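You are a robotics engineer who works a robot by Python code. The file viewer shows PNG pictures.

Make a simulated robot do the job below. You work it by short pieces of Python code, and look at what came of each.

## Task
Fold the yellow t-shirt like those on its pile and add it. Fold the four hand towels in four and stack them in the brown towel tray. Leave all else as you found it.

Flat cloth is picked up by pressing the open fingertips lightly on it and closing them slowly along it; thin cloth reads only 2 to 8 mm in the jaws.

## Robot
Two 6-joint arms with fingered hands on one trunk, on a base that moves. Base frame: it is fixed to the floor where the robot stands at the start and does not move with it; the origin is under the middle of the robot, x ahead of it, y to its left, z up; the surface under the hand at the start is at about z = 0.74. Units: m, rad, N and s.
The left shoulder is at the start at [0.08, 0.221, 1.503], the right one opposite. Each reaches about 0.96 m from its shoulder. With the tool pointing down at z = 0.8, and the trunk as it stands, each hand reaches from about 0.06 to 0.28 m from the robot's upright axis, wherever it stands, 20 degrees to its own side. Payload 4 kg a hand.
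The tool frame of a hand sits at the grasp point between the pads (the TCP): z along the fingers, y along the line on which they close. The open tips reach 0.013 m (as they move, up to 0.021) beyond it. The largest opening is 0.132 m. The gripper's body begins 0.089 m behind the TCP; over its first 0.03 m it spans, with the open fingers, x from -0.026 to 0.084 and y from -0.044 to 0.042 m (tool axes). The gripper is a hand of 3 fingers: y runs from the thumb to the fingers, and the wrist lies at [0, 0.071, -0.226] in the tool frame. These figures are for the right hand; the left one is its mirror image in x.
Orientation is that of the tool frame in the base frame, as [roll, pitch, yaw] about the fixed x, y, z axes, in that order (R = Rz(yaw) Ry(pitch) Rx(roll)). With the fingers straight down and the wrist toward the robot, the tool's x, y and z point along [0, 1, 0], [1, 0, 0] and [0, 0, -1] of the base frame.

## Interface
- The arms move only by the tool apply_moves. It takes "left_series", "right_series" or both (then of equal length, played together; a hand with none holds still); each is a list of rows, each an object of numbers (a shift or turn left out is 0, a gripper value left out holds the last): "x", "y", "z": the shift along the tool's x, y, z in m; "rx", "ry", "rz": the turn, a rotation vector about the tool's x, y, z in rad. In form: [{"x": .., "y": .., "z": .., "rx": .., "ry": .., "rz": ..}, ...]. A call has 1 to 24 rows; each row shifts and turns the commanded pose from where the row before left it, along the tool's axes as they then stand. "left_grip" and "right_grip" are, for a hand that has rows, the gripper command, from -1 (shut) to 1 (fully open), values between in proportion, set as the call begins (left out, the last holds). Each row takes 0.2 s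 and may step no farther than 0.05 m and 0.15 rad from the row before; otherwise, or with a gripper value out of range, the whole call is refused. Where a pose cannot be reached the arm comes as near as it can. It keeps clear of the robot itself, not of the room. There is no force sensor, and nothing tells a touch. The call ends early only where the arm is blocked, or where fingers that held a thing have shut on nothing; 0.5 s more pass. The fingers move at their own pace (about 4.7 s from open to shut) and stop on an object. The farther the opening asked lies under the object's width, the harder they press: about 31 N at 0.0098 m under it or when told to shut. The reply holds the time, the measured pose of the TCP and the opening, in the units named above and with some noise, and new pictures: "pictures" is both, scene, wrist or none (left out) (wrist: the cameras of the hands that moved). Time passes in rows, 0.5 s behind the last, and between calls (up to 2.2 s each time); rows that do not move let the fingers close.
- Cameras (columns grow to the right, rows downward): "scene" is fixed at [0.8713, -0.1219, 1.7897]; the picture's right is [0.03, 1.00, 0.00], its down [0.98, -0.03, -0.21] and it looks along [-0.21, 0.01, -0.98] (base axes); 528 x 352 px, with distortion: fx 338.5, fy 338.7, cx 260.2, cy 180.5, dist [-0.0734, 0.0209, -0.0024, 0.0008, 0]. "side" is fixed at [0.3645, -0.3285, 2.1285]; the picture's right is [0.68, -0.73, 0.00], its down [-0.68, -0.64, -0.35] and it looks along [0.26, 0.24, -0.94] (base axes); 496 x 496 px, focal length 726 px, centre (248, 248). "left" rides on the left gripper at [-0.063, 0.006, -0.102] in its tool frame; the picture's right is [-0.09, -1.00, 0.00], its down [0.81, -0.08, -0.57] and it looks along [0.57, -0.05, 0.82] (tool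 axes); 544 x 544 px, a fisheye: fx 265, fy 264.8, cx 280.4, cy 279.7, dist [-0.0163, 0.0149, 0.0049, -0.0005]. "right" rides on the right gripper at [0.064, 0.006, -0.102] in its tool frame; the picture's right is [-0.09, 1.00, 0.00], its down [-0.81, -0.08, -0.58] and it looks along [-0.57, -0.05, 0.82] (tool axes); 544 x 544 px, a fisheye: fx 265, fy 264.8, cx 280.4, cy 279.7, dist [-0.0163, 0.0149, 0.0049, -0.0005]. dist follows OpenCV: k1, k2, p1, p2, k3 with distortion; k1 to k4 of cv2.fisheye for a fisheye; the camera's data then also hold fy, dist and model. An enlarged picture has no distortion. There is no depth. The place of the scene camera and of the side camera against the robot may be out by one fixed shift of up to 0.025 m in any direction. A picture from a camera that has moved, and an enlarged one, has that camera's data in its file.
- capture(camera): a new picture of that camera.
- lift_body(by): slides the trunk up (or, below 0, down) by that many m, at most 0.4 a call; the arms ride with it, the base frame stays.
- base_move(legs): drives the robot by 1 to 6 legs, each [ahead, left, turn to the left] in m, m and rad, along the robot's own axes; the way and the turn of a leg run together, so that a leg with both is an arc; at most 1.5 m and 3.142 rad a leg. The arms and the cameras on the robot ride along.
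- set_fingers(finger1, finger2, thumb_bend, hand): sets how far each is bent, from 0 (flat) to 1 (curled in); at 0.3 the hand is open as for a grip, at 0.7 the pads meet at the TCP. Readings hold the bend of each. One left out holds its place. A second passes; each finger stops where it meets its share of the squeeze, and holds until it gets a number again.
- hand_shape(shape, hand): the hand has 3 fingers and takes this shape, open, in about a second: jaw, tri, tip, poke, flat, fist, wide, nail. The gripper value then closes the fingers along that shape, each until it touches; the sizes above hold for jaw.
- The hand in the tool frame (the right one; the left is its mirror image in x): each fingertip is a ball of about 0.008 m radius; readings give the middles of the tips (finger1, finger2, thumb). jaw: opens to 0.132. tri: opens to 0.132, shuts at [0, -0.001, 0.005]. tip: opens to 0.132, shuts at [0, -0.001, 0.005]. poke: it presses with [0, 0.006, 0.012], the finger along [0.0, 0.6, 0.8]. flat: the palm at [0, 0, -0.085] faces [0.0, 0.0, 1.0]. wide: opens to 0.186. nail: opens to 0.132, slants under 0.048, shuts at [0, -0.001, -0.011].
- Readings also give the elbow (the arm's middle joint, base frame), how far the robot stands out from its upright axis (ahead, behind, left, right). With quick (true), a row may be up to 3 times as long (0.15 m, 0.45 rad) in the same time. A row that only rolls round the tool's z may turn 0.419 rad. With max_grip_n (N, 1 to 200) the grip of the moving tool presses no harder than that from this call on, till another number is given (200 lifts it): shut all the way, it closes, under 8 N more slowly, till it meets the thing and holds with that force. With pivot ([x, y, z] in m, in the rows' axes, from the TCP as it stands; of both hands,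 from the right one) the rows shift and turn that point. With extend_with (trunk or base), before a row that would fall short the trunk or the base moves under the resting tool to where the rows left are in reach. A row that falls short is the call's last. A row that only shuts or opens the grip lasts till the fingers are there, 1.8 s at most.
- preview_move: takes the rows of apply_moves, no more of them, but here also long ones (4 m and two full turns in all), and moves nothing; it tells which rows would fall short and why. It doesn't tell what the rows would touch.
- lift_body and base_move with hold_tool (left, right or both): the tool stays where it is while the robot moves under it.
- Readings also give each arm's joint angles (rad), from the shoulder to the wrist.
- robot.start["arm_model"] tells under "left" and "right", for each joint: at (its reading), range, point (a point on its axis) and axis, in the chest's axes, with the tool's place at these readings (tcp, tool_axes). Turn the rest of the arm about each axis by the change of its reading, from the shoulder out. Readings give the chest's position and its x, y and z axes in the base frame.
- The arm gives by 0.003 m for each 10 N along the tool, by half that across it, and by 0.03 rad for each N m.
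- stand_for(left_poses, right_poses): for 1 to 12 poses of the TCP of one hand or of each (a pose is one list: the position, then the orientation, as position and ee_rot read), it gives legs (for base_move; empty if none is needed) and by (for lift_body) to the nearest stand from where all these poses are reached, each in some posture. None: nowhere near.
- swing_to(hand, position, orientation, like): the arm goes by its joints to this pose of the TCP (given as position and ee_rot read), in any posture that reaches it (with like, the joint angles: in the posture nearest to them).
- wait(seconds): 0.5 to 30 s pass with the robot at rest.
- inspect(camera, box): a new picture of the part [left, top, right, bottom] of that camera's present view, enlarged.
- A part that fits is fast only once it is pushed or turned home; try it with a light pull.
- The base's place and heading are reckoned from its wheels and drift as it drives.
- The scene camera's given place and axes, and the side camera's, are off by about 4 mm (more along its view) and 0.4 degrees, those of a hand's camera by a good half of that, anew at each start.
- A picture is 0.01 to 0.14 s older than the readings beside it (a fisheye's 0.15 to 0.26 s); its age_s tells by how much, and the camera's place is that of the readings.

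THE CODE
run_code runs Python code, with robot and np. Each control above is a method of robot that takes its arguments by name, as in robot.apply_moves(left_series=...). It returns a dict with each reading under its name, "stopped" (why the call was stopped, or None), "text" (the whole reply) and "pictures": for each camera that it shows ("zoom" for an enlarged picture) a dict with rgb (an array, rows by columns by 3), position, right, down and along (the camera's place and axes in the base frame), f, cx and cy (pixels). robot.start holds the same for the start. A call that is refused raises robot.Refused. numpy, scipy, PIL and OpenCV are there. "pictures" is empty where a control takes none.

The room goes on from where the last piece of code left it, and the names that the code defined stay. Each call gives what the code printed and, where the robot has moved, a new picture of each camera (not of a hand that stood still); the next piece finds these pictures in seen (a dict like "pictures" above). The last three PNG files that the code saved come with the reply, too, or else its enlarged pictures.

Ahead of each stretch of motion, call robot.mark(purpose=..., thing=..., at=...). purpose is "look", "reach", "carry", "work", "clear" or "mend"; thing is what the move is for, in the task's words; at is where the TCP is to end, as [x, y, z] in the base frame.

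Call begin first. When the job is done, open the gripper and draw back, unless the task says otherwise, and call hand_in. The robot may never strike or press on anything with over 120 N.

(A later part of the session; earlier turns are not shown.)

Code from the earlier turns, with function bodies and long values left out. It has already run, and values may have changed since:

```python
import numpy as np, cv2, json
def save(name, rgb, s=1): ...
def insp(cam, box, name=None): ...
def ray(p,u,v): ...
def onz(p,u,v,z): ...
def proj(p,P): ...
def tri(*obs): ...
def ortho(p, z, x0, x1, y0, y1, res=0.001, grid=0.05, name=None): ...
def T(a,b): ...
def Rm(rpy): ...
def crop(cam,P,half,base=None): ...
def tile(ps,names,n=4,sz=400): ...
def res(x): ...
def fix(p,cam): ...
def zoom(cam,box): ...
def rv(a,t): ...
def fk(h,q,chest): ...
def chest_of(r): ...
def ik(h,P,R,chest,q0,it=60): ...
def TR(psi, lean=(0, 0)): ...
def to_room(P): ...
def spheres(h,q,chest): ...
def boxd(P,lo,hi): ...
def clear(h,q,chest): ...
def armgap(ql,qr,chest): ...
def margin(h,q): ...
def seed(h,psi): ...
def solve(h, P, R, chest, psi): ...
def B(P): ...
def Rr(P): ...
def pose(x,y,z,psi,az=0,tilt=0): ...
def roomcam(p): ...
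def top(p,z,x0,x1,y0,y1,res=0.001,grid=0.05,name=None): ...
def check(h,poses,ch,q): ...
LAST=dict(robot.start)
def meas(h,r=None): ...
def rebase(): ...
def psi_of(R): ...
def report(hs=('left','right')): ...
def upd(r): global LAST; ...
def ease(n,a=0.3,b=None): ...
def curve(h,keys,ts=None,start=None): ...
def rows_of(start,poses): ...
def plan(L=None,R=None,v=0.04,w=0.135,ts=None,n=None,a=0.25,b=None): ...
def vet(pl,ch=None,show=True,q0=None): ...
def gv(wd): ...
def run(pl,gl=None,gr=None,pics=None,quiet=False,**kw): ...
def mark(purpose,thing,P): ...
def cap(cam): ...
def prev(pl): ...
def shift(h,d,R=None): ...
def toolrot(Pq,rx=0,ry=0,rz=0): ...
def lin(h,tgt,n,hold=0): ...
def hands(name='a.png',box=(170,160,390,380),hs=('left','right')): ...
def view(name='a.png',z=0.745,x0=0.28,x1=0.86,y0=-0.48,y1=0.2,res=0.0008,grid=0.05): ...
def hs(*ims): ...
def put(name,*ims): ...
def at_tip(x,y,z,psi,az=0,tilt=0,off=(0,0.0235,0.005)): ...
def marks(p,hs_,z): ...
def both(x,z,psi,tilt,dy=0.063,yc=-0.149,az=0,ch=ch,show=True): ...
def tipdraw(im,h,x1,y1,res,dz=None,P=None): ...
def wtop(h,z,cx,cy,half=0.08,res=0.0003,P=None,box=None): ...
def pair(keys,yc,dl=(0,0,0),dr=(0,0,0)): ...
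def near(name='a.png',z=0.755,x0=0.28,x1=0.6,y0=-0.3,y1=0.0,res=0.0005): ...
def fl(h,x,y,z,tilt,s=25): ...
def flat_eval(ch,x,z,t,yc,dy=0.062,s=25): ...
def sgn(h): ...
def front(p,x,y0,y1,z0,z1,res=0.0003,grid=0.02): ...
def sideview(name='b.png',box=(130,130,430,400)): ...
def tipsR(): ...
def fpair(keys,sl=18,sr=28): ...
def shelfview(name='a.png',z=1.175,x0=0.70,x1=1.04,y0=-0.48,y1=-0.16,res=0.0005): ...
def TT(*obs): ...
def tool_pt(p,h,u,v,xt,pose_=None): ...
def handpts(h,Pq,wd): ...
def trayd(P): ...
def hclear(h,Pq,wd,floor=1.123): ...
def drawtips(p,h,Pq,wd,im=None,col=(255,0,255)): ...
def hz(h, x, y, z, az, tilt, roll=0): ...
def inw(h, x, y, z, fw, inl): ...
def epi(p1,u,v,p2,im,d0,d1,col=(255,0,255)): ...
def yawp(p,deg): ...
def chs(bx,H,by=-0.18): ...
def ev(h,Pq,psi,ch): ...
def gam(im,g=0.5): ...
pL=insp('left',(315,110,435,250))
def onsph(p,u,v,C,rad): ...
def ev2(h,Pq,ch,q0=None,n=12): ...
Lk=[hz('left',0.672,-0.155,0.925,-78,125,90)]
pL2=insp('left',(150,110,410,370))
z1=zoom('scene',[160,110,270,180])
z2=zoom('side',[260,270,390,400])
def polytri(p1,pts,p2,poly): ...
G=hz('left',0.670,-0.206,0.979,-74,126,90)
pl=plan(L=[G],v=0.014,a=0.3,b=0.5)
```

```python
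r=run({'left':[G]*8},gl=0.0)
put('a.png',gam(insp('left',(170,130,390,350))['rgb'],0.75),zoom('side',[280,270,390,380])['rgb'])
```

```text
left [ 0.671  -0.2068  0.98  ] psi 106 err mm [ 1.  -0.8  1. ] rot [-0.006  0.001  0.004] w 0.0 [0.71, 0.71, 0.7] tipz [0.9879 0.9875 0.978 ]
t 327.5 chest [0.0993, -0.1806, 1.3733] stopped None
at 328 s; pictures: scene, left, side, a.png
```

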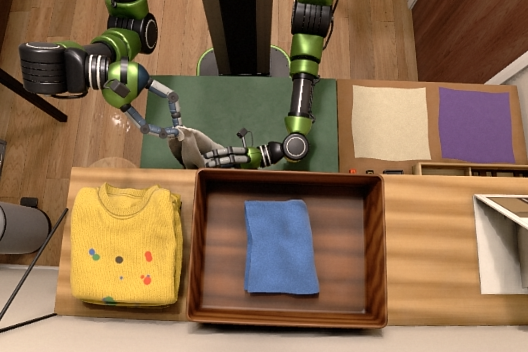

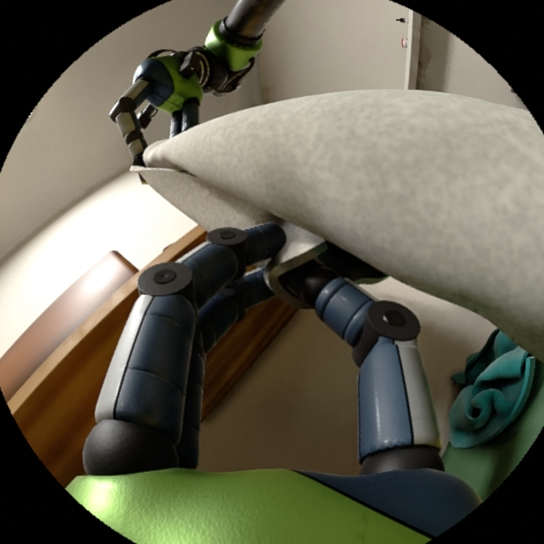

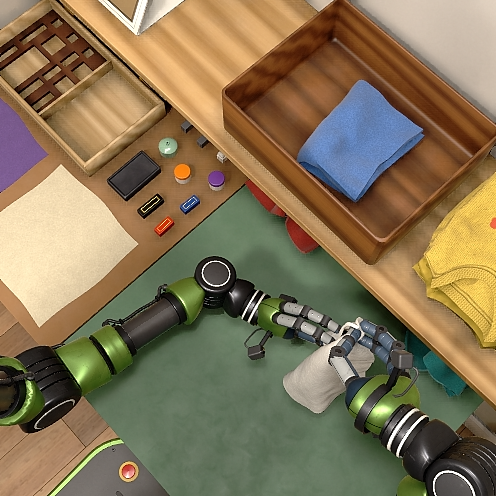

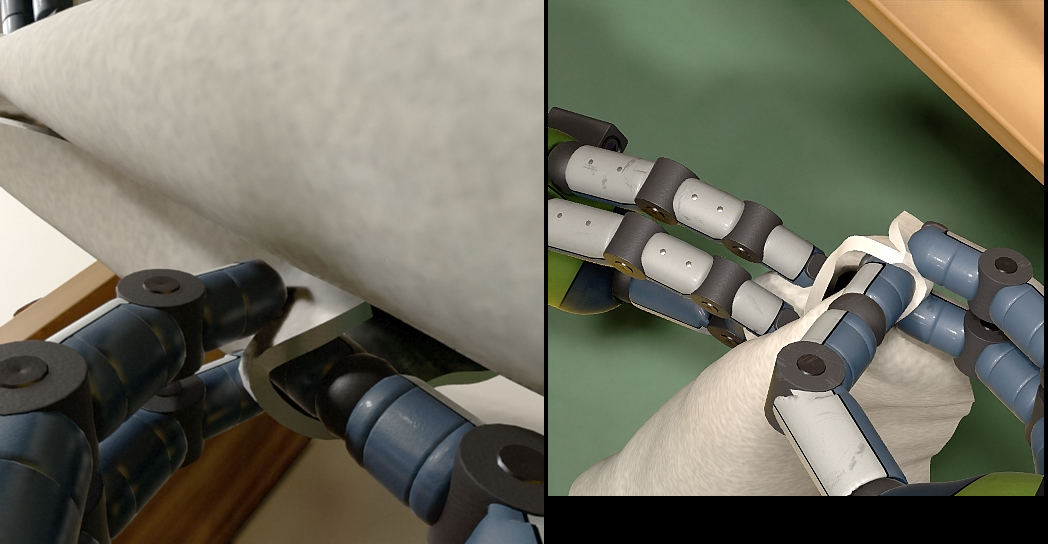

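```python
Lk=[hz('left',0.665,-0.135,1.015,-58,100,42),inw('left',0.655,-0.078,1.095,64,30)]
Rk=[hz('right',0.655,-0.257,1.13,45,61,11),inw('right',0.655,-0.263,1.095,62,30)]
pl=plan(L=Lk,R=Rk,v=0.02,w=0.13,ts=[0.5,1.0],a=0.3)
q=vet(pl);prev(pl)
print(np.round([np.linalg.norm(a[0]-b[0]) for a,b in zip(pl['left'],pl['right'])],3))
```

```text
left N 27 maxerr 0.000@24 margin 0.34@13 clear 0.075 shelf @19 q [ 0.08  0.01  2.18  1.34 -1.51  1.07]
right N 27 maxerr 0.000@17 margin 0.05@0 clear 0.071 shelf @13 q [ 0.19 -0.03  2.24  1.34 -1.53  1.12]
armgap 0.165@22
every row is in reach
left fingertips at the last pose, as now bent (base frame): [[0.663, -0.109, 1.102], [0.652, -0.109, 1.081], [0.651, -0.118, 1.095]]
right fingertips at the last pose, as now bent (base frame): [[0.652, -0.296, 1.104], [0.64, -0.296, 1.083], [0.64, -0.286, 1.097]]
[0.187 0.186 0.186 0.185 0.183 0.182 0.18  0.177 0.175 0.173 0.171 0.169
 0.168 0.168 0.167 0.167 0.167 0.168 0.17  0.172 0.174 0.177 0.18  0.182
 0.184 0.185 0.185]
at 329 s; pictures: scene, side
```

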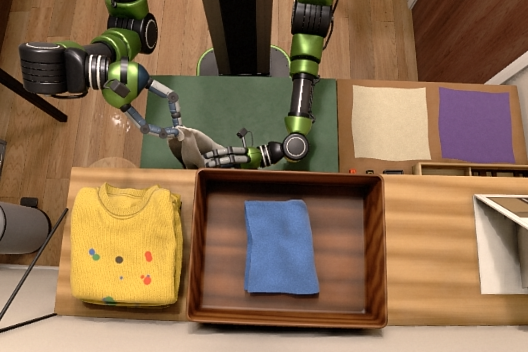

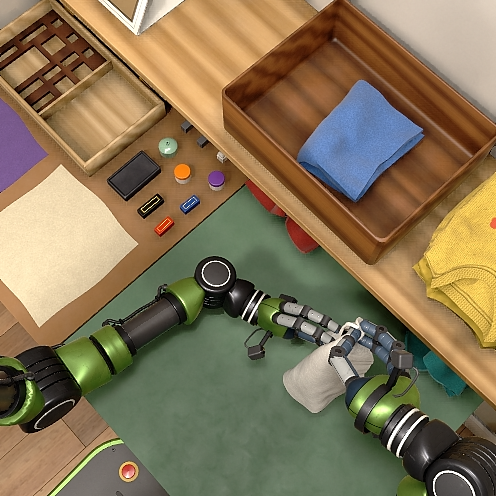

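```python
pl=plan(L=Lk,R=Rk,v=0.02,w=0.148,ts=[0.5,1.0],a=0.27);print(len(pl['left']))
mark('work','white hand towel',Lk[-1])
r=run(pl)
z1=zoom('scene',[160,90,290,190]);z2=zoom('side',[230,250,400,420])
put('a.png',z1['rgb'],z2['rgb'])
hands('b.png',(130,150,430,450))
```

```text
23
left [ 0.6556 -0.079   1.0958] psi 63 err mm [ 0.6 -1.   0.8] rot [-0.001 -0.005  0.003] w 0.0 [0.71, 0.71, 0.7] tipz [1.103  1.0816 1.0953]
right [ 0.6555 -0.263   1.0962] psi -63 err mm [0.5 0.  1.2] rot [ 0.    -0.004  0.004] w 0.0007 [0.72, 0.72, 0.68] tipz [1.1045 1.083  1.0968]
t 333.9 chest [0.0983, -0.1802, 1.3733] stopped None
at 335 s; pictures: scene, right, left, side, a.png, b.png
```

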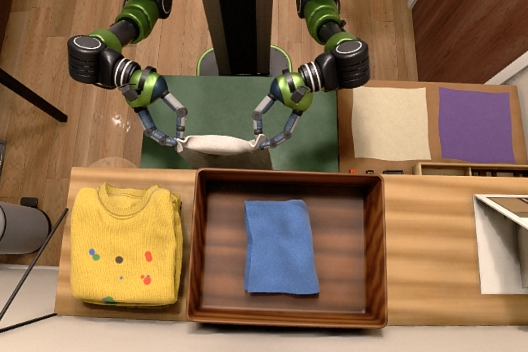

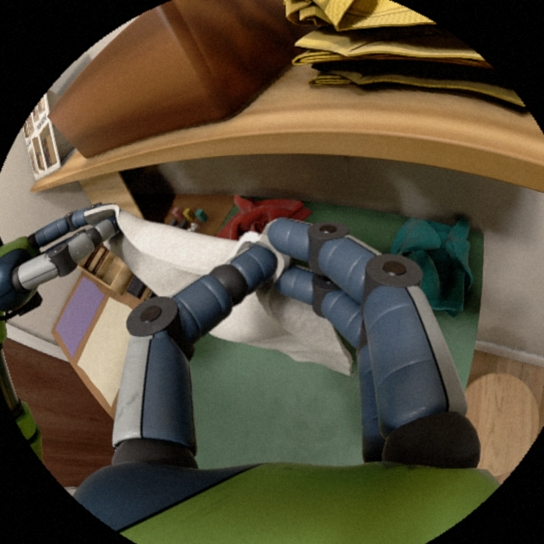

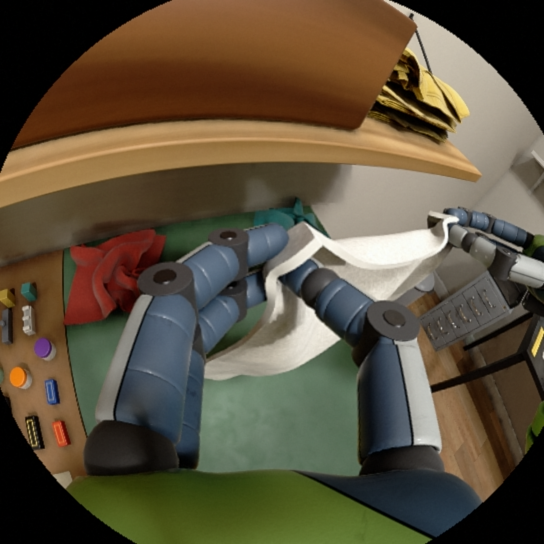

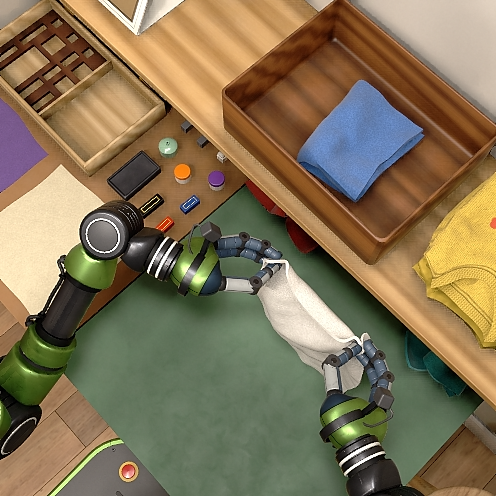

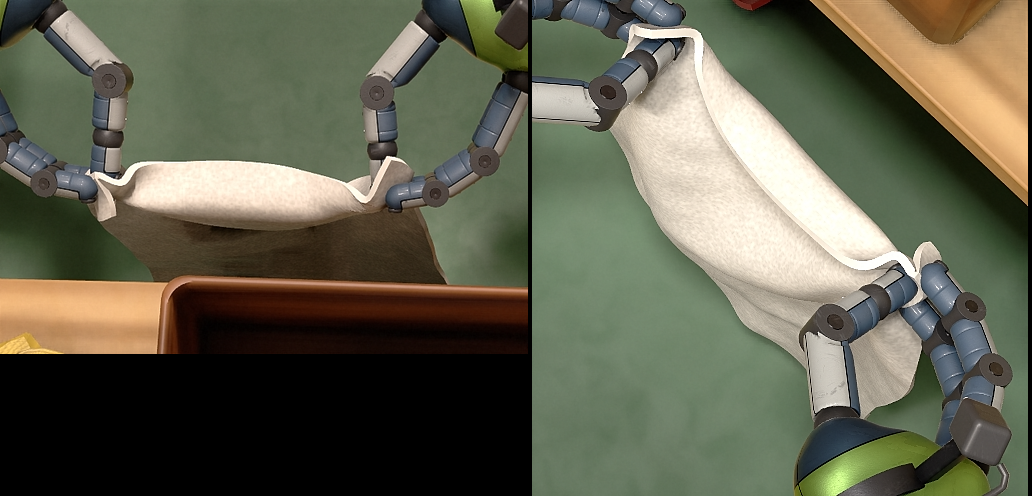

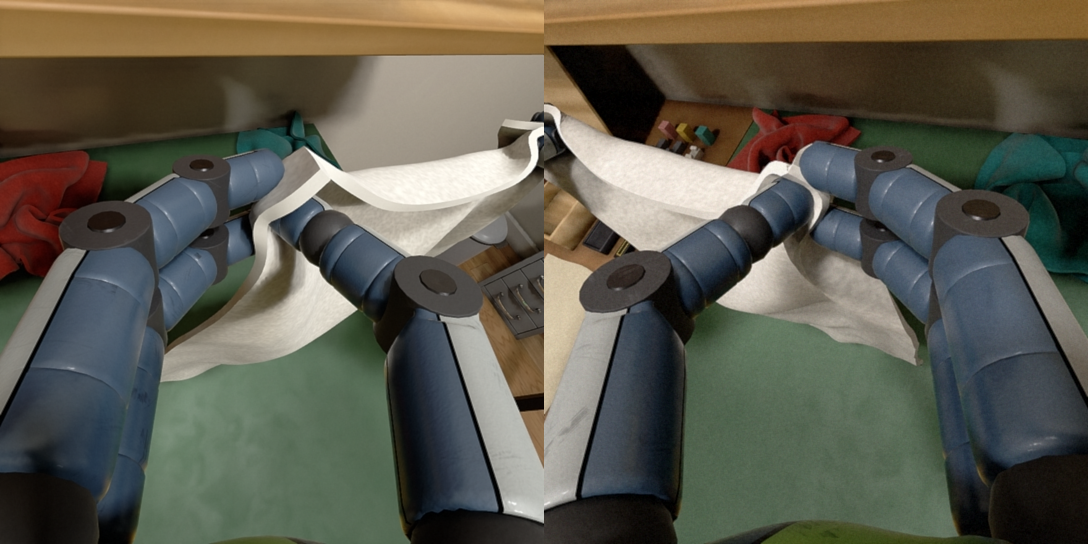

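```python
a=insp('right',(190,270,390,400));b=insp('left',(180,280,360,400));z2=zoom('side',[240,260,380,400])
put('a.png',a['rgb'],b['rgb'],z2['rgb'])
```

```text
at 337 s; pictures: a.png
```

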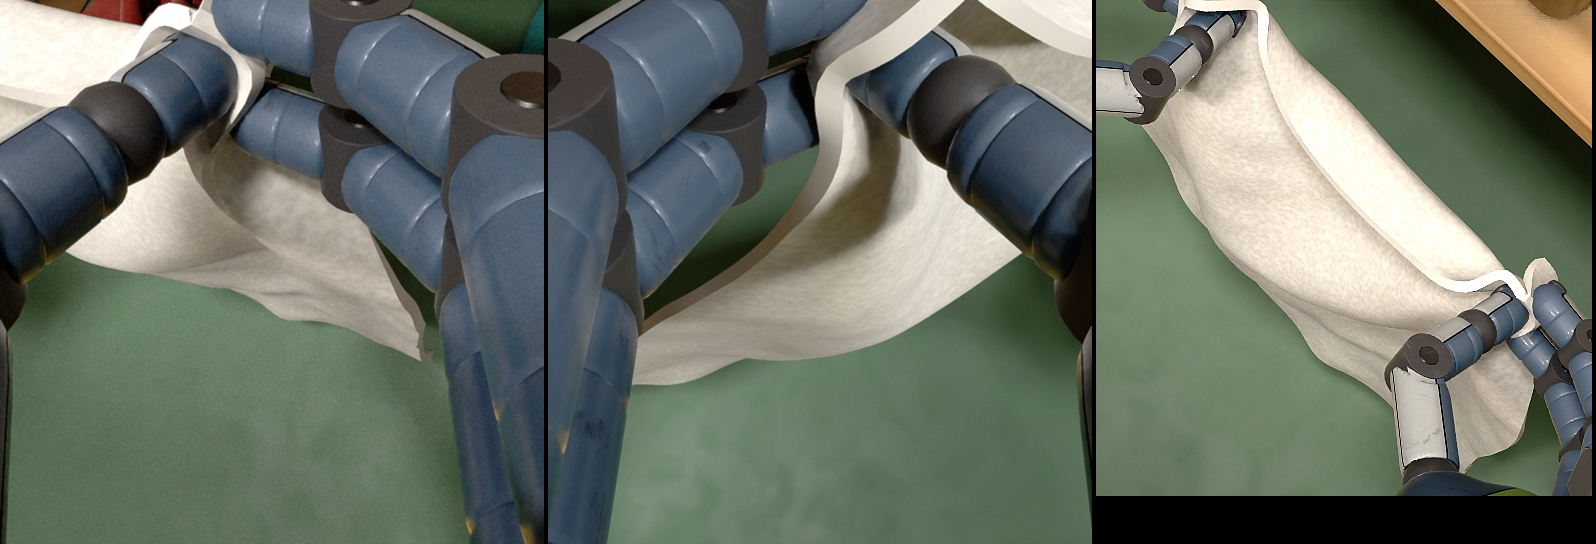

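```python
yl,yr=-0.078,-0.263
Lk=[inw('left',0.64,yl,1.062,60,30),inw('left',0.565,yl,0.98,45,30),inw('left',0.49,yl,0.90,20,33)]
Rk=[inw('right',0.64,yr,1.062,59,30),inw('right',0.565,yr,0.98,45,30),inw('right',0.49,yr,0.90,20,33)]
pl=plan(L=Lk,R=Rk,v=0.022)
q=vet(pl);prev(pl)
```

```text
left N 19 maxerr 0.000@15 margin 0.29@18 clear 0.080 shelf @0 q [ 0.15 -0.29  2.08  1.32 -1.72  1.4 ]
right N 19 maxerr 0.000@15 margin 0.27@18 clear 0.080 shelf @0 q [ 0.27 -0.35  2.12  1.32 -1.74  1.38]
armgap 0.166@2
every row is in reach
left fingertips at the last pose, as now bent (base frame): [[0.5, -0.103, 0.898], [0.478, -0.102, 0.888], [0.486, -0.11, 0.899]]
right fingertips at the last pose, as now bent (base frame): [[0.49, -0.287, 0.899], [0.467, -0.287, 0.891], [0.476, -0.277, 0.903]]
at 337 s; pictures: scene, side
```

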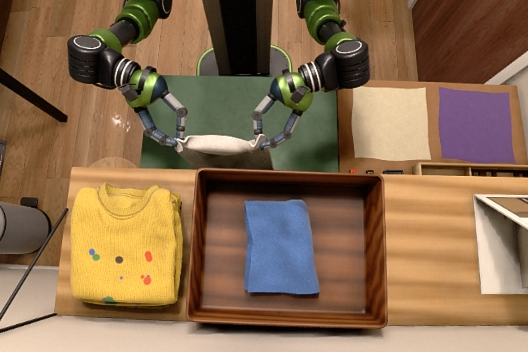

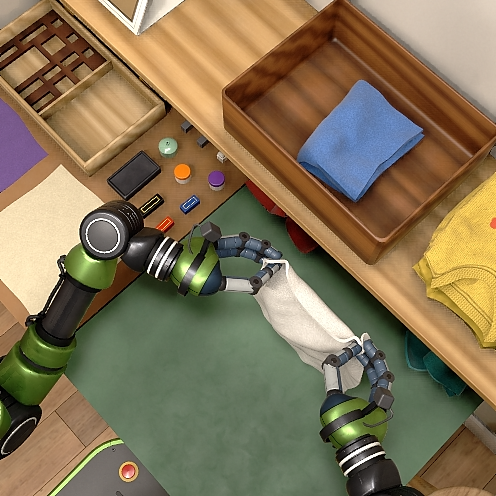

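```python
pts=[Rr(onz(z2,u,v,0.765)) for u,v in[(214,355),(290,405),(368,472),(430,420),(120,240)]]
print(np.round(pts,3))
print(np.round(Rr(onz(a,422,360,0.765)),3),TT((a,422,360),(z2,368,472)))
```

```text
[[ 0.649 -0.179  0.765]
 [ 0.659 -0.226  0.765]
 [ 0.663 -0.278  0.765]
 [ 0.706 -0.282  0.765]
 [ 0.657 -0.101  0.765]]
[ 0.657 -0.27   0.765] (array([ 0.6479, -0.2794,  0.8412]), array([0.0008, 0.0008]))
at 337 s; pictures: none, as the robot has not moved
```

```python
mark('work','white hand towel',Lk[-1])
r=run(pl)
zs,zc=near('a.png',0.745,0.42,0.74,-0.36,0.02,0.0006)
```

```text
left [ 0.4908 -0.0794  0.9001] psi 77 err mm [ 0.8 -1.4  0.1] rot [-0.001 -0.001  0.   ] w 0.0 [0.71, 0.71, 0.7] tipz [0.8975 0.8885 0.8996]
right [ 0.4902 -0.2629  0.9009] psi -78 err mm [0.2 0.1 0.9] rot [ 0.004 -0.003 -0.003] w 0.0007 [0.72, 0.72, 0.68] tipz [0.8998 0.8919 0.903 ]
t 341.2 chest [0.0971, -0.1801, 1.3733] stopped None
at 341 s; pictures: scene, right, left, side, a.png
```

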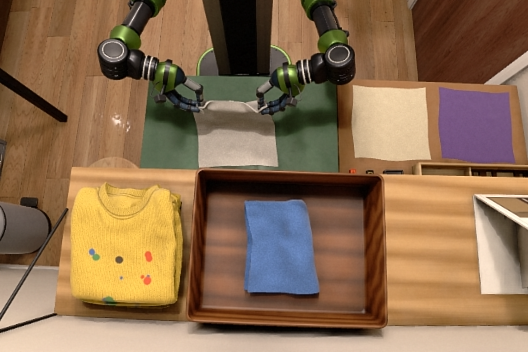

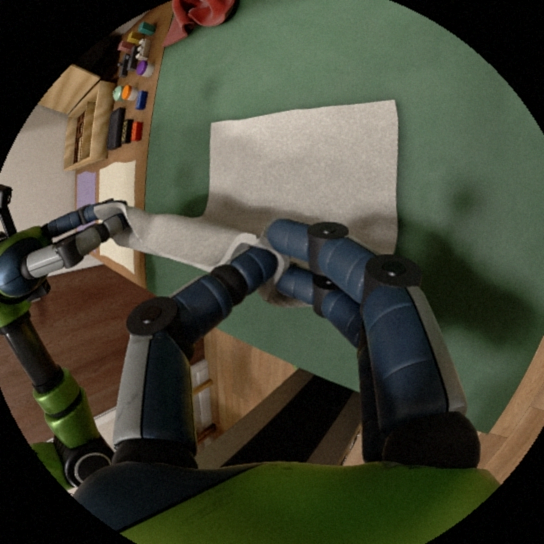

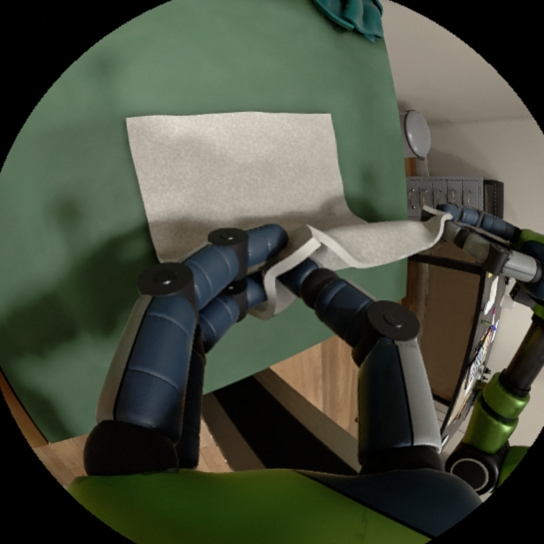

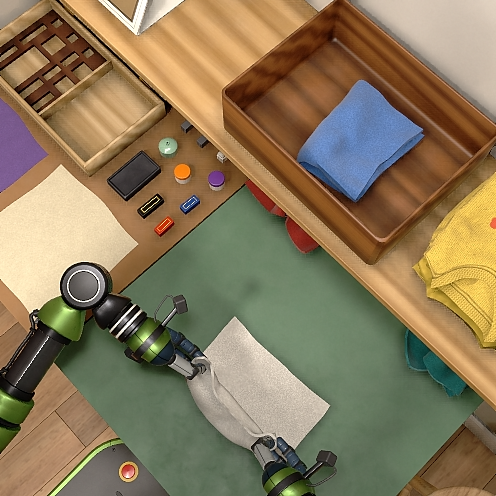

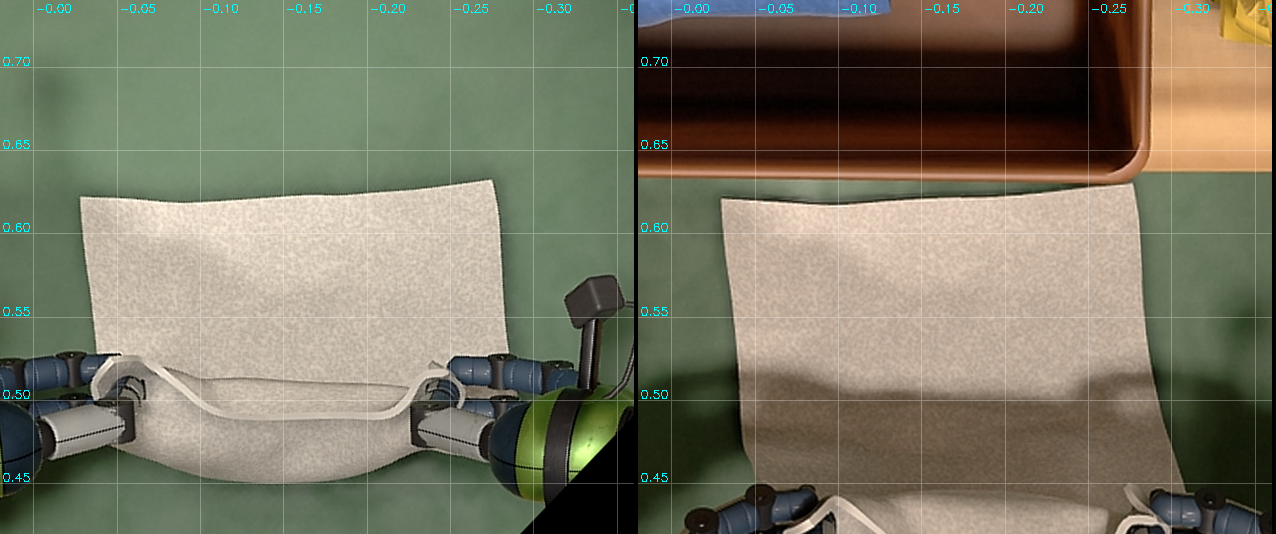

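```python
Lk=[inw('left',0.468,-0.074,0.868,10,35),inw('left',0.51,-0.068,0.825,6,37),inw('left',0.56,-0.06,0.792,3,39)]
Rk=[inw('right',0.474,-0.259,0.870,10,33),inw('right',0.52,-0.253,0.827,6,29),inw('right',0.573,-0.246,0.793,3,23)]
pl=plan(L=Lk,R=Rk,v=0.016,a=0.2,b=0.25)
q=vet(pl);prev(pl)
```

```text
left N 18 maxerr 0.000@7 margin 0.23@6 clear 0.054 table @17 q [ 0.17  0.05  1.4   1.35 -1.75  1.36]
right N 18 maxerr 0.000@5 margin 0.26@5 clear 0.069 table @17 q [ 0.07 -0.03  1.63  1.1  -1.58  1.55]
armgap 0.169@17
every row is in reach
left fingertips at the last pose, as now bent (base frame): [[0.57, -0.089, 0.785], [0.546, -0.088, 0.783], [0.557, -0.095, 0.792]]
right fingertips at the last pose, as now bent (base frame): [[0.573, -0.275, 0.789], [0.549, -0.275, 0.788], [0.561, -0.264, 0.795]]
at 341 s; pictures: scene, side
```

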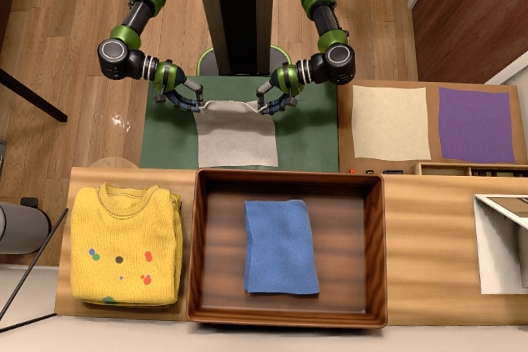

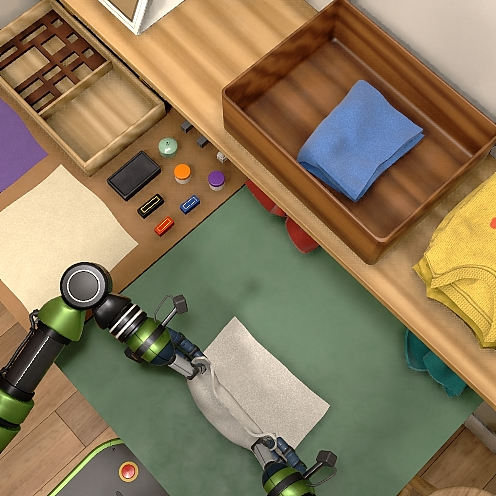

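```python
mark('work','white hand towel',Lk[-1])
r=run(pl)
zs,zc=near('a.png',0.749,0.40,0.70,-0.36,0.02,0.0006)
hands('b.png',(130,130,430,430))
```

```text
left [ 0.5607 -0.0612  0.792 ] psi 87 err mm [ 0.7 -1.2  0. ] rot [-0.003 -0.006  0.003] w 0.0 [0.71, 0.71, 0.7] tipz [0.7854 0.7834 0.7921]
right [ 0.5735 -0.2459  0.7941] psi -89 err mm [0.5 0.1 1.1] rot [ 0.    -0.003  0.002] w 0.0007 [0.72, 0.72, 0.68] tipz [0.789  0.7885 0.7948]
t 345.4 chest [0.0983, -0.18, 1.3733] stopped None
at 345 s; pictures: scene, right, left, side, a.png, b.png
```

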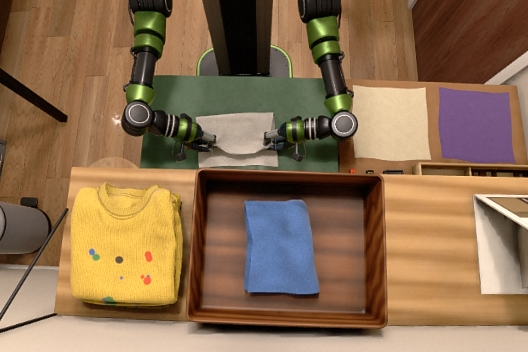

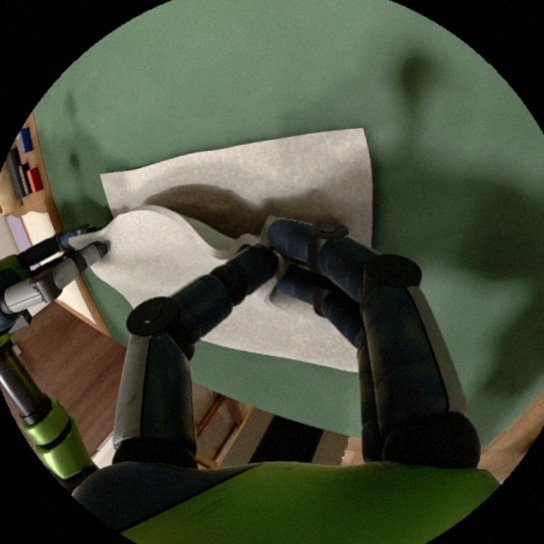

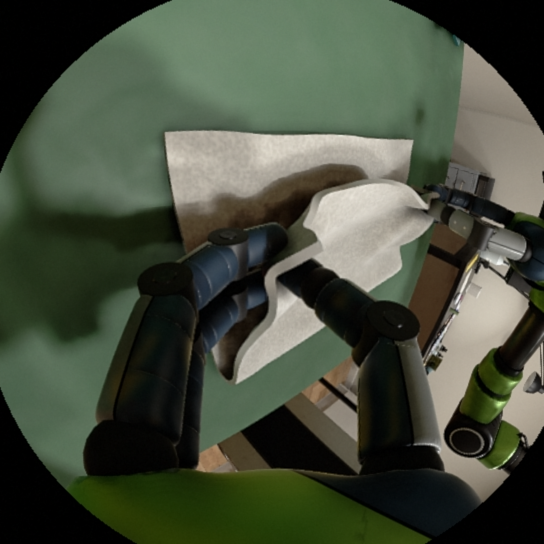

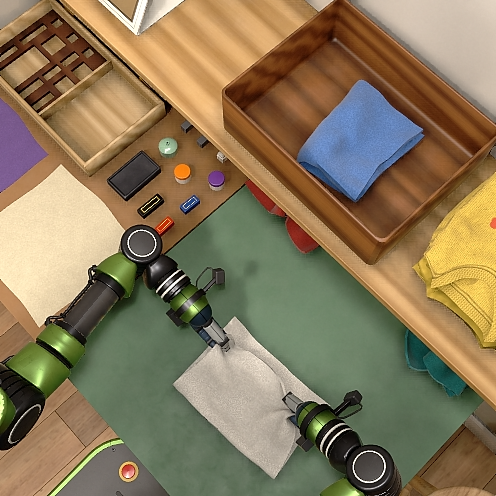

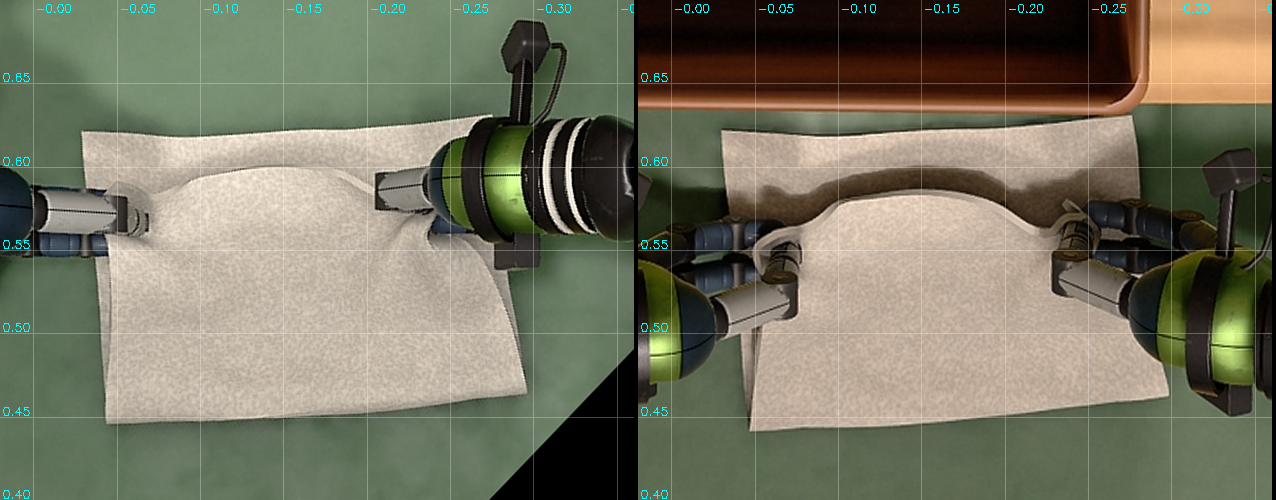

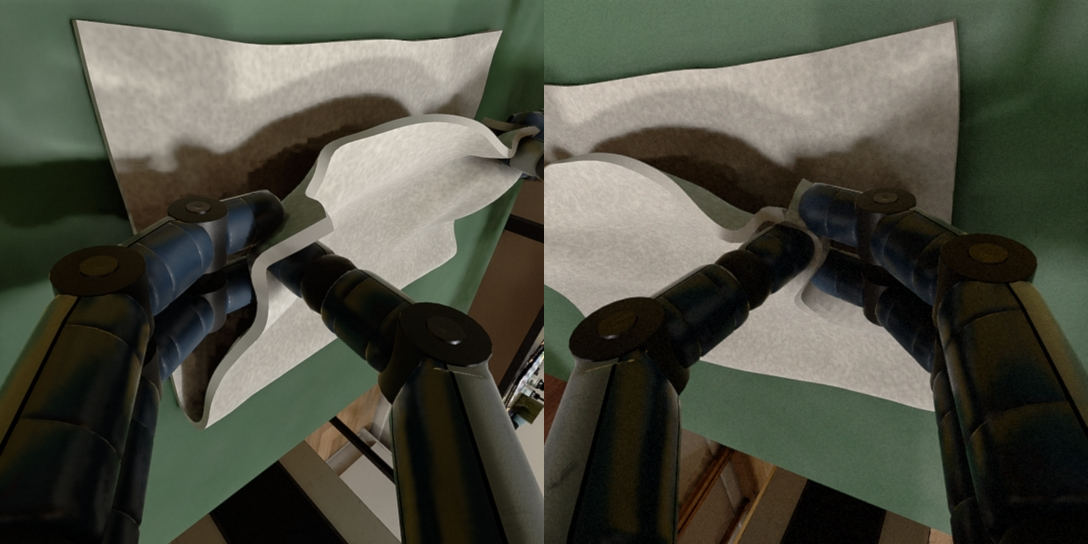

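```python
Lk=[inw('left',0.582,-0.056,0.786,2,39),inw('left',0.592,-0.054,0.775,0,39)]
Rk=[inw('right',0.595,-0.244,0.783,2,17),inw('right',0.606,-0.243,0.7655,0,10)]
pl=plan(L=Lk,R=Rk,v=0.01)
q=vet(pl)
print(hclear('left',Lk[-1],0.028,0.742),hclear('right',Rk[-1],0.035,0.742))
mark('work','white hand towel',Lk[-1])
r=run(pl)
zs,zc=near('a.png',0.749,0.40,0.70,-0.36,0.02,0.0006)
hands('b.png',(130,130,430,430))
```

```text
left N 7 maxerr 0.000@5 margin 0.25@0 clear 0.037 table @6 q [ 0.17  0.18  1.19  1.34 -1.74  1.33]
right N 7 maxerr 0.000@0 margin 0.43@0 clear 0.051 table @6 q [-0.04  0.09  1.51  0.87 -1.52  1.65]
armgap 0.158@6
{'tray': 0.062, 'floor': 0.0073} {'tray': 0.0897, 'floor': 0.0061}
left [ 0.5931 -0.0548  0.7745] psi 90 err mm [ 1.1 -0.8 -0.5] rot [-0.002 -0.     0.002] w 0.0 [0.71, 0.71, 0.7] tipz [0.7672 0.7665 0.7746]
right [ 0.6069 -0.2427  0.7673] psi -90 err mm [0.9 0.3 1.8] rot [ 0.    -0.002  0.004] w 0.0007 [0.72, 0.72, 0.68] tipz [0.7617 0.7628 0.7659]
t 347.4 chest [0.0988, -0.1799, 1.3733] stopped None
at 347 s; pictures: scene, right, left, side, a.png, b.png
```

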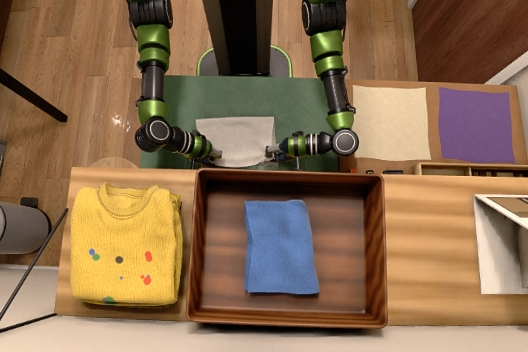

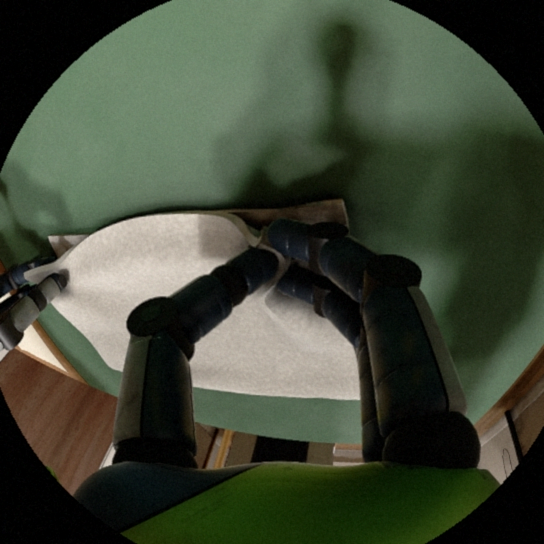

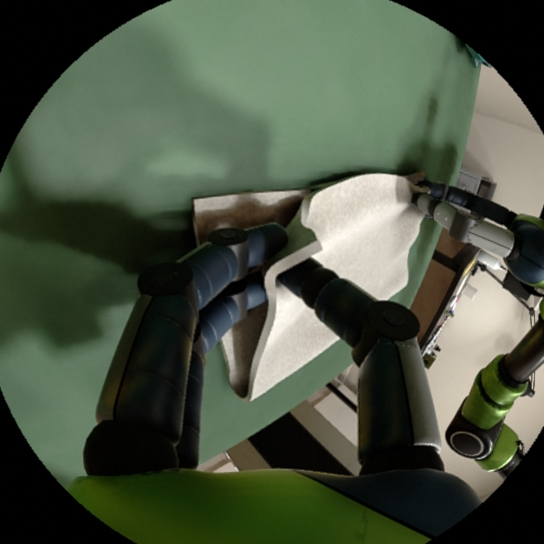

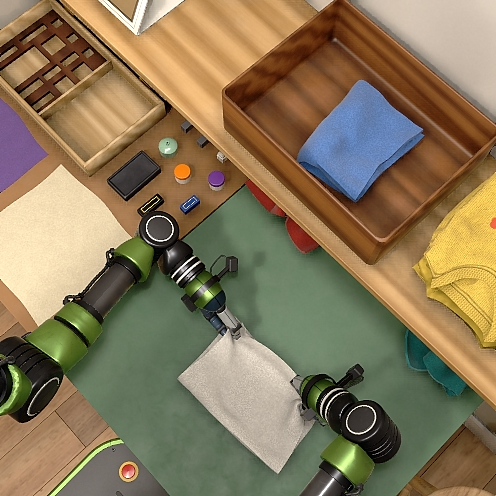

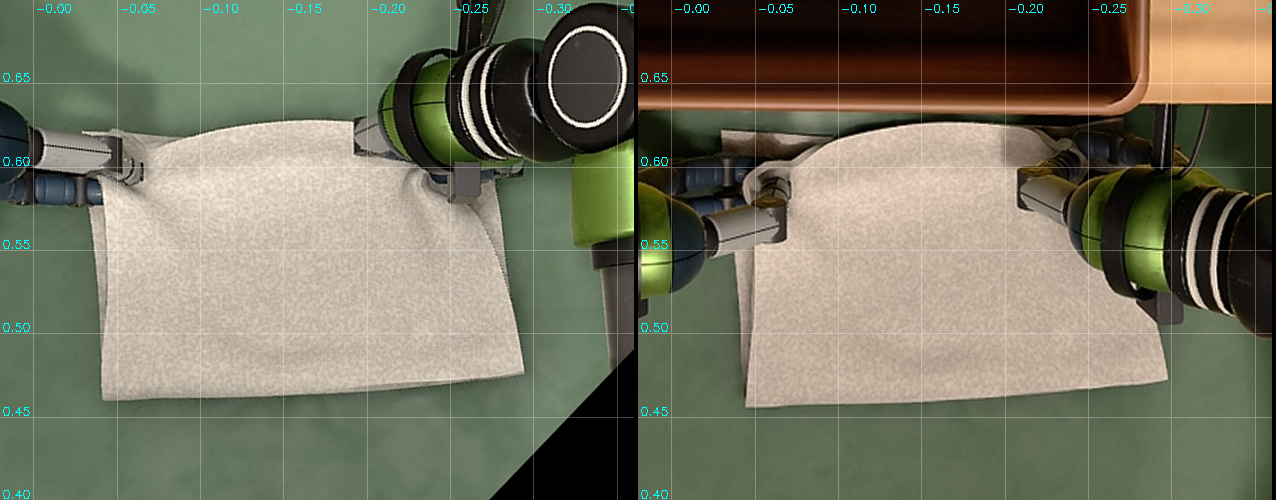

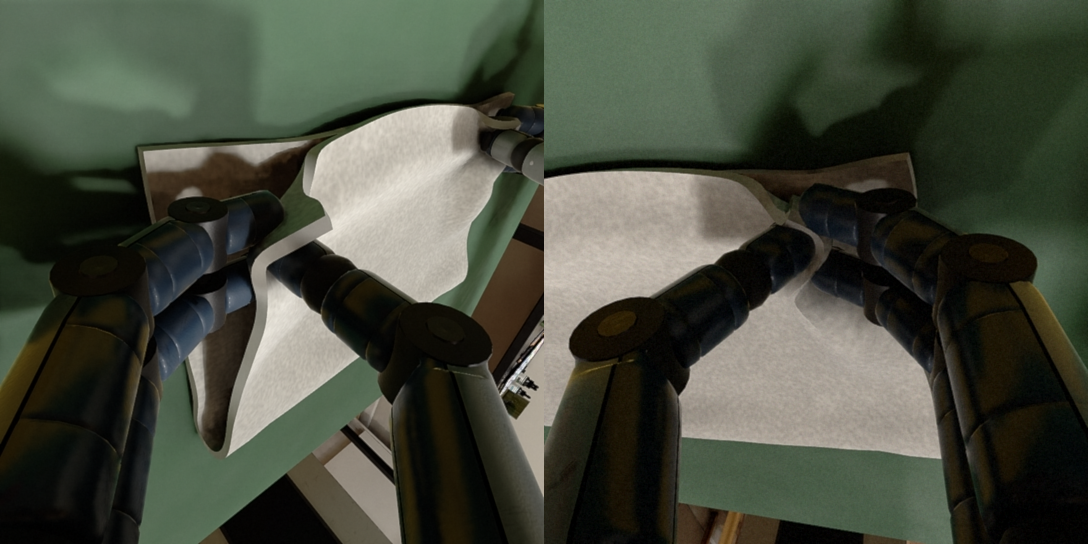

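```python
L1=shift('left',[0.0,0.004,0.0]);R1=shift('right',[0.0,-0.003,0.0])
mark('clear','white hand towel',inw('left',0.56,0.0,0.86,5,25))
run({'left':lin('left',L1,3,3),'right':lin('right',R1,3,3)},gl=0.028,gr=0.042,quiet=True)
Lk=[shift('left',[0.0,0.028,0.008]),shift('left',[-0.003,0.055,0.042]),inw('left',0.57,-0.0,0.86,5,25)]
Rk=[shift('right',[0.0,-0.006,0.022]),shift('right',[0.0,-0.035,0.06]),pose(0.63,-0.35,0.875,-95,20,24)]
pl=plan(L=Lk,R=Rk,v=0.022)
q=vet(pl)
r=run(pl)
zs,zc=near('a.png',0.747,0.40,0.70,-0.36,0.02,0.0006)
```

```text
left N 13 maxerr 0.000@11 margin 0.11@5 clear 0.037 table @0 q [ 0.23  0.05  1.73  1.17 -1.87  1.57]
right N 13 maxerr 0.000@1 margin 0.31@4 clear 0.055 table @0 q [ 0.22 -0.06  1.95  0.9  -1.57  1.5 ]
armgap 0.168@0
left [ 0.5706 -0.0011  0.8601] psi 88 err mm [ 0.6 -1.1  0.1] rot [-0.003 -0.001  0.004] w 0.0293 [0.62, 0.61, 0.61] tipz [0.8475 0.8445 0.8664]
right [ 0.6304 -0.3496  0.876 ] psi -93 err mm [0.4 0.4 1. ] rot [ 0.001 -0.001  0.002] w 0.0431 [0.57, 0.57, 0.57] tipz [0.8707 0.8619 0.8774]
t 351.8 chest [0.0983, -0.18, 1.3733] stopped None
at 352 s; pictures: scene, right, left, side, a.png
```

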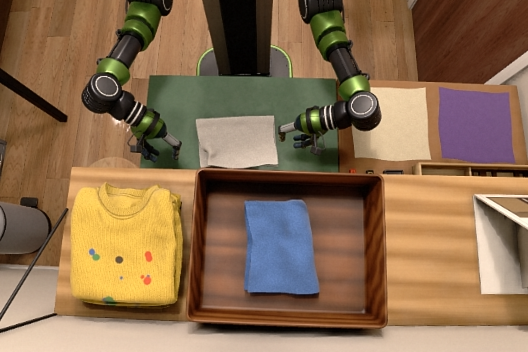

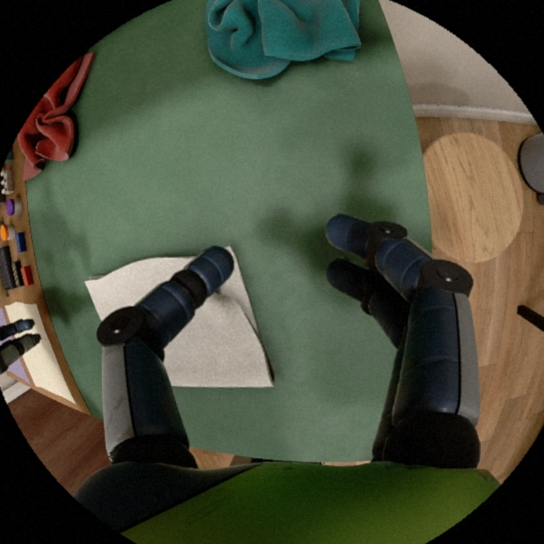

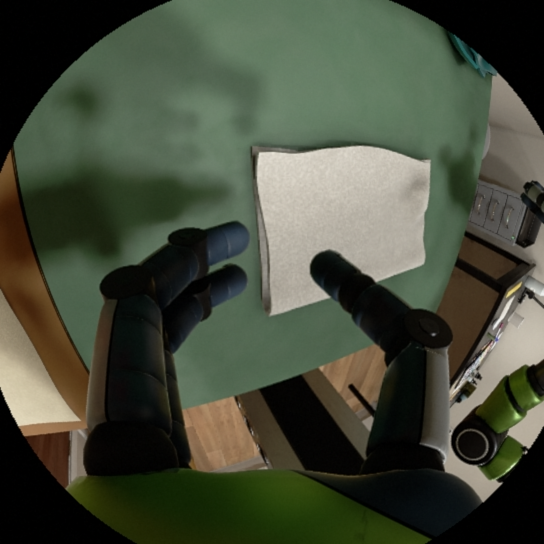

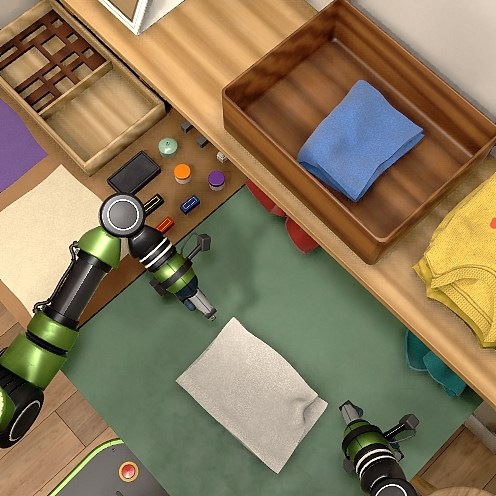

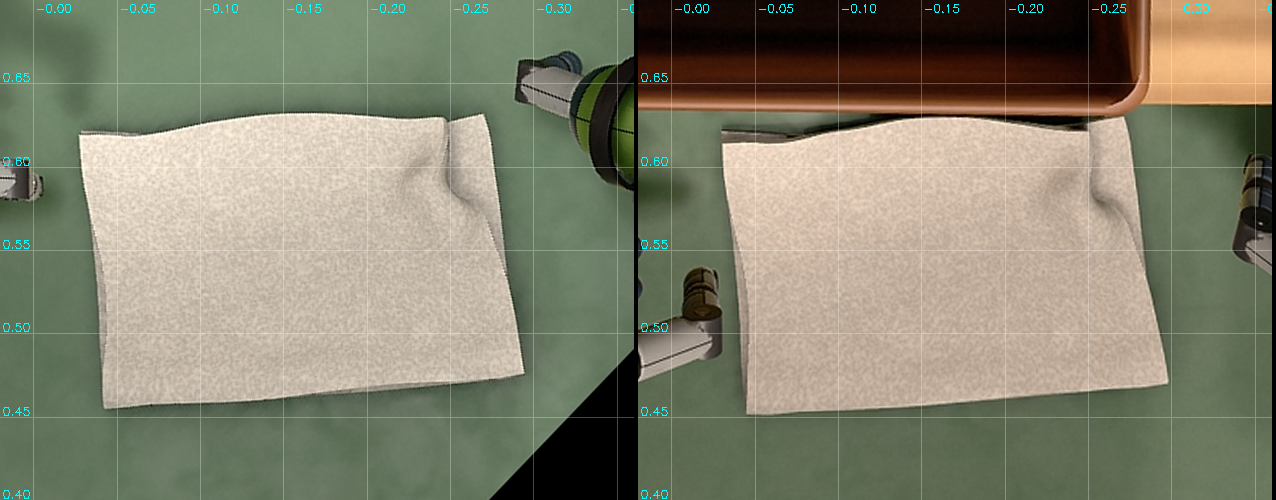

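```python
G=toolrot(pose(0.5445,-0.1595,0.7555,95),rx=-0.019)
Lk=[yawp(inw('left',0.555,-0.10,0.825,2,11),3),(G[0]+[0,0,0.028],G[1]),G]
pl=plan(L=Lk,v=0.028,b=0.5);q=vet(pl)
mark('reach','white hand towel',G)
r=run(pl,gl=0.062)
print(LAST['left_fingertips'])
put('a.png',wtop('left',0.747,0.545,-0.16,half=0.15,res=0.0005))
print(list(robot.capture(camera='left').keys()))
```

```text
left N 14 maxerr 0.000@10 margin 0.15@0 clear 0.047 table @13 q [-0.42  0.03  1.59  0.62 -1.34  1.98]
armgap 0.128@9
left [ 0.5457 -0.1616  0.7589] psi 95 err mm [ 1.2 -2.1  3.4] rot [-0.005 -0.002  0.001] w 0.0616 [0.51, 0.51, 0.51] tipz [0.7546 0.7543 0.7547]
t 355.2 chest [0.0972, -0.1805, 1.3735] stopped None
[[-0.0124, 0.039, 0.0049], [0.0118, 0.0392, 0.0051], [0.0005, -0.0399, 0.0037]]
['stopped', 'text', 'taken', 'pictures']
at 355 s; pictures: scene, left, side, a.png
```

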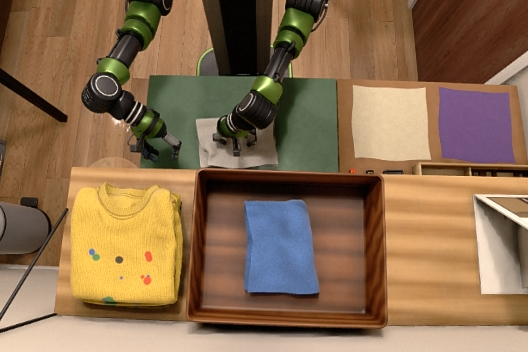

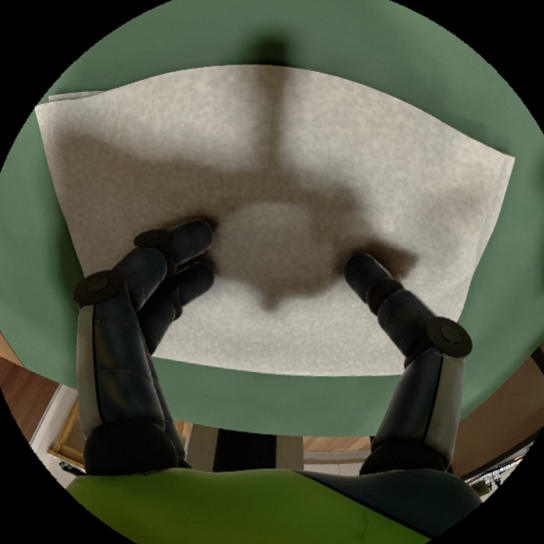

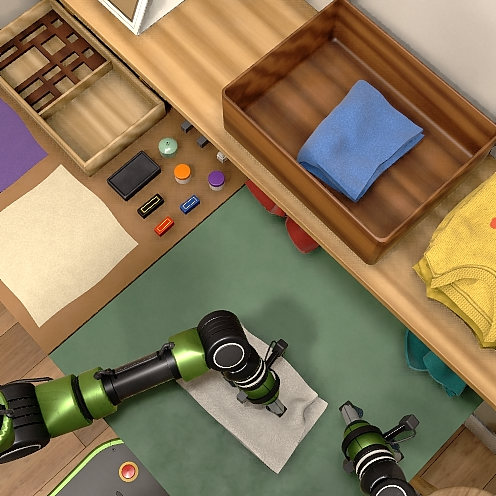

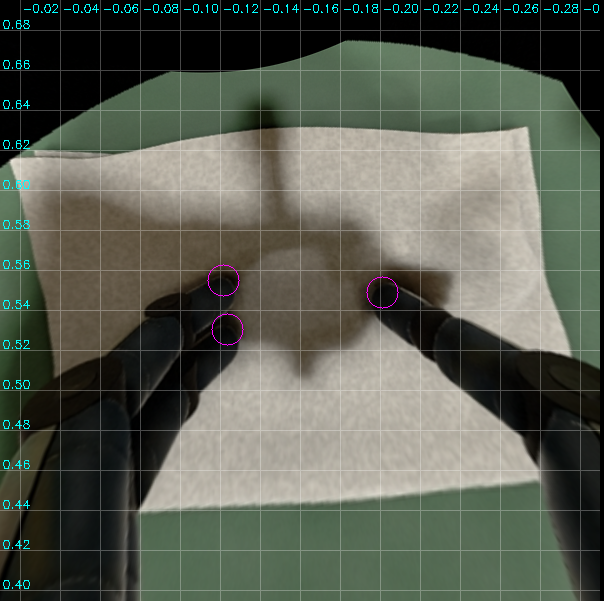

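```python
mark('work','white hand towel',G)
r=run({'left':[G]*12},gl=0.0)
b=insp('right',(60,200,320,430))
put('a.png',insp('left',(110,90,450,430))['rgb'],b['rgb'])
zs,zc=near('b.png',0.747,0.40,0.70,-0.36,0.02,0.0006)
```

```text
left [ 0.5463 -0.1615  0.7578] psi 95 err mm [ 1.8 -2.   2.3] rot [-0.005 -0.003  0.001] w 0.013 [0.72, 0.72, 0.64] tipz [0.7542 0.7547 0.7559]
t 361.0 chest [0.0978, -0.1806, 1.3734] stopped None
at 361 s; pictures: scene, left, side, a.png, b.png
```

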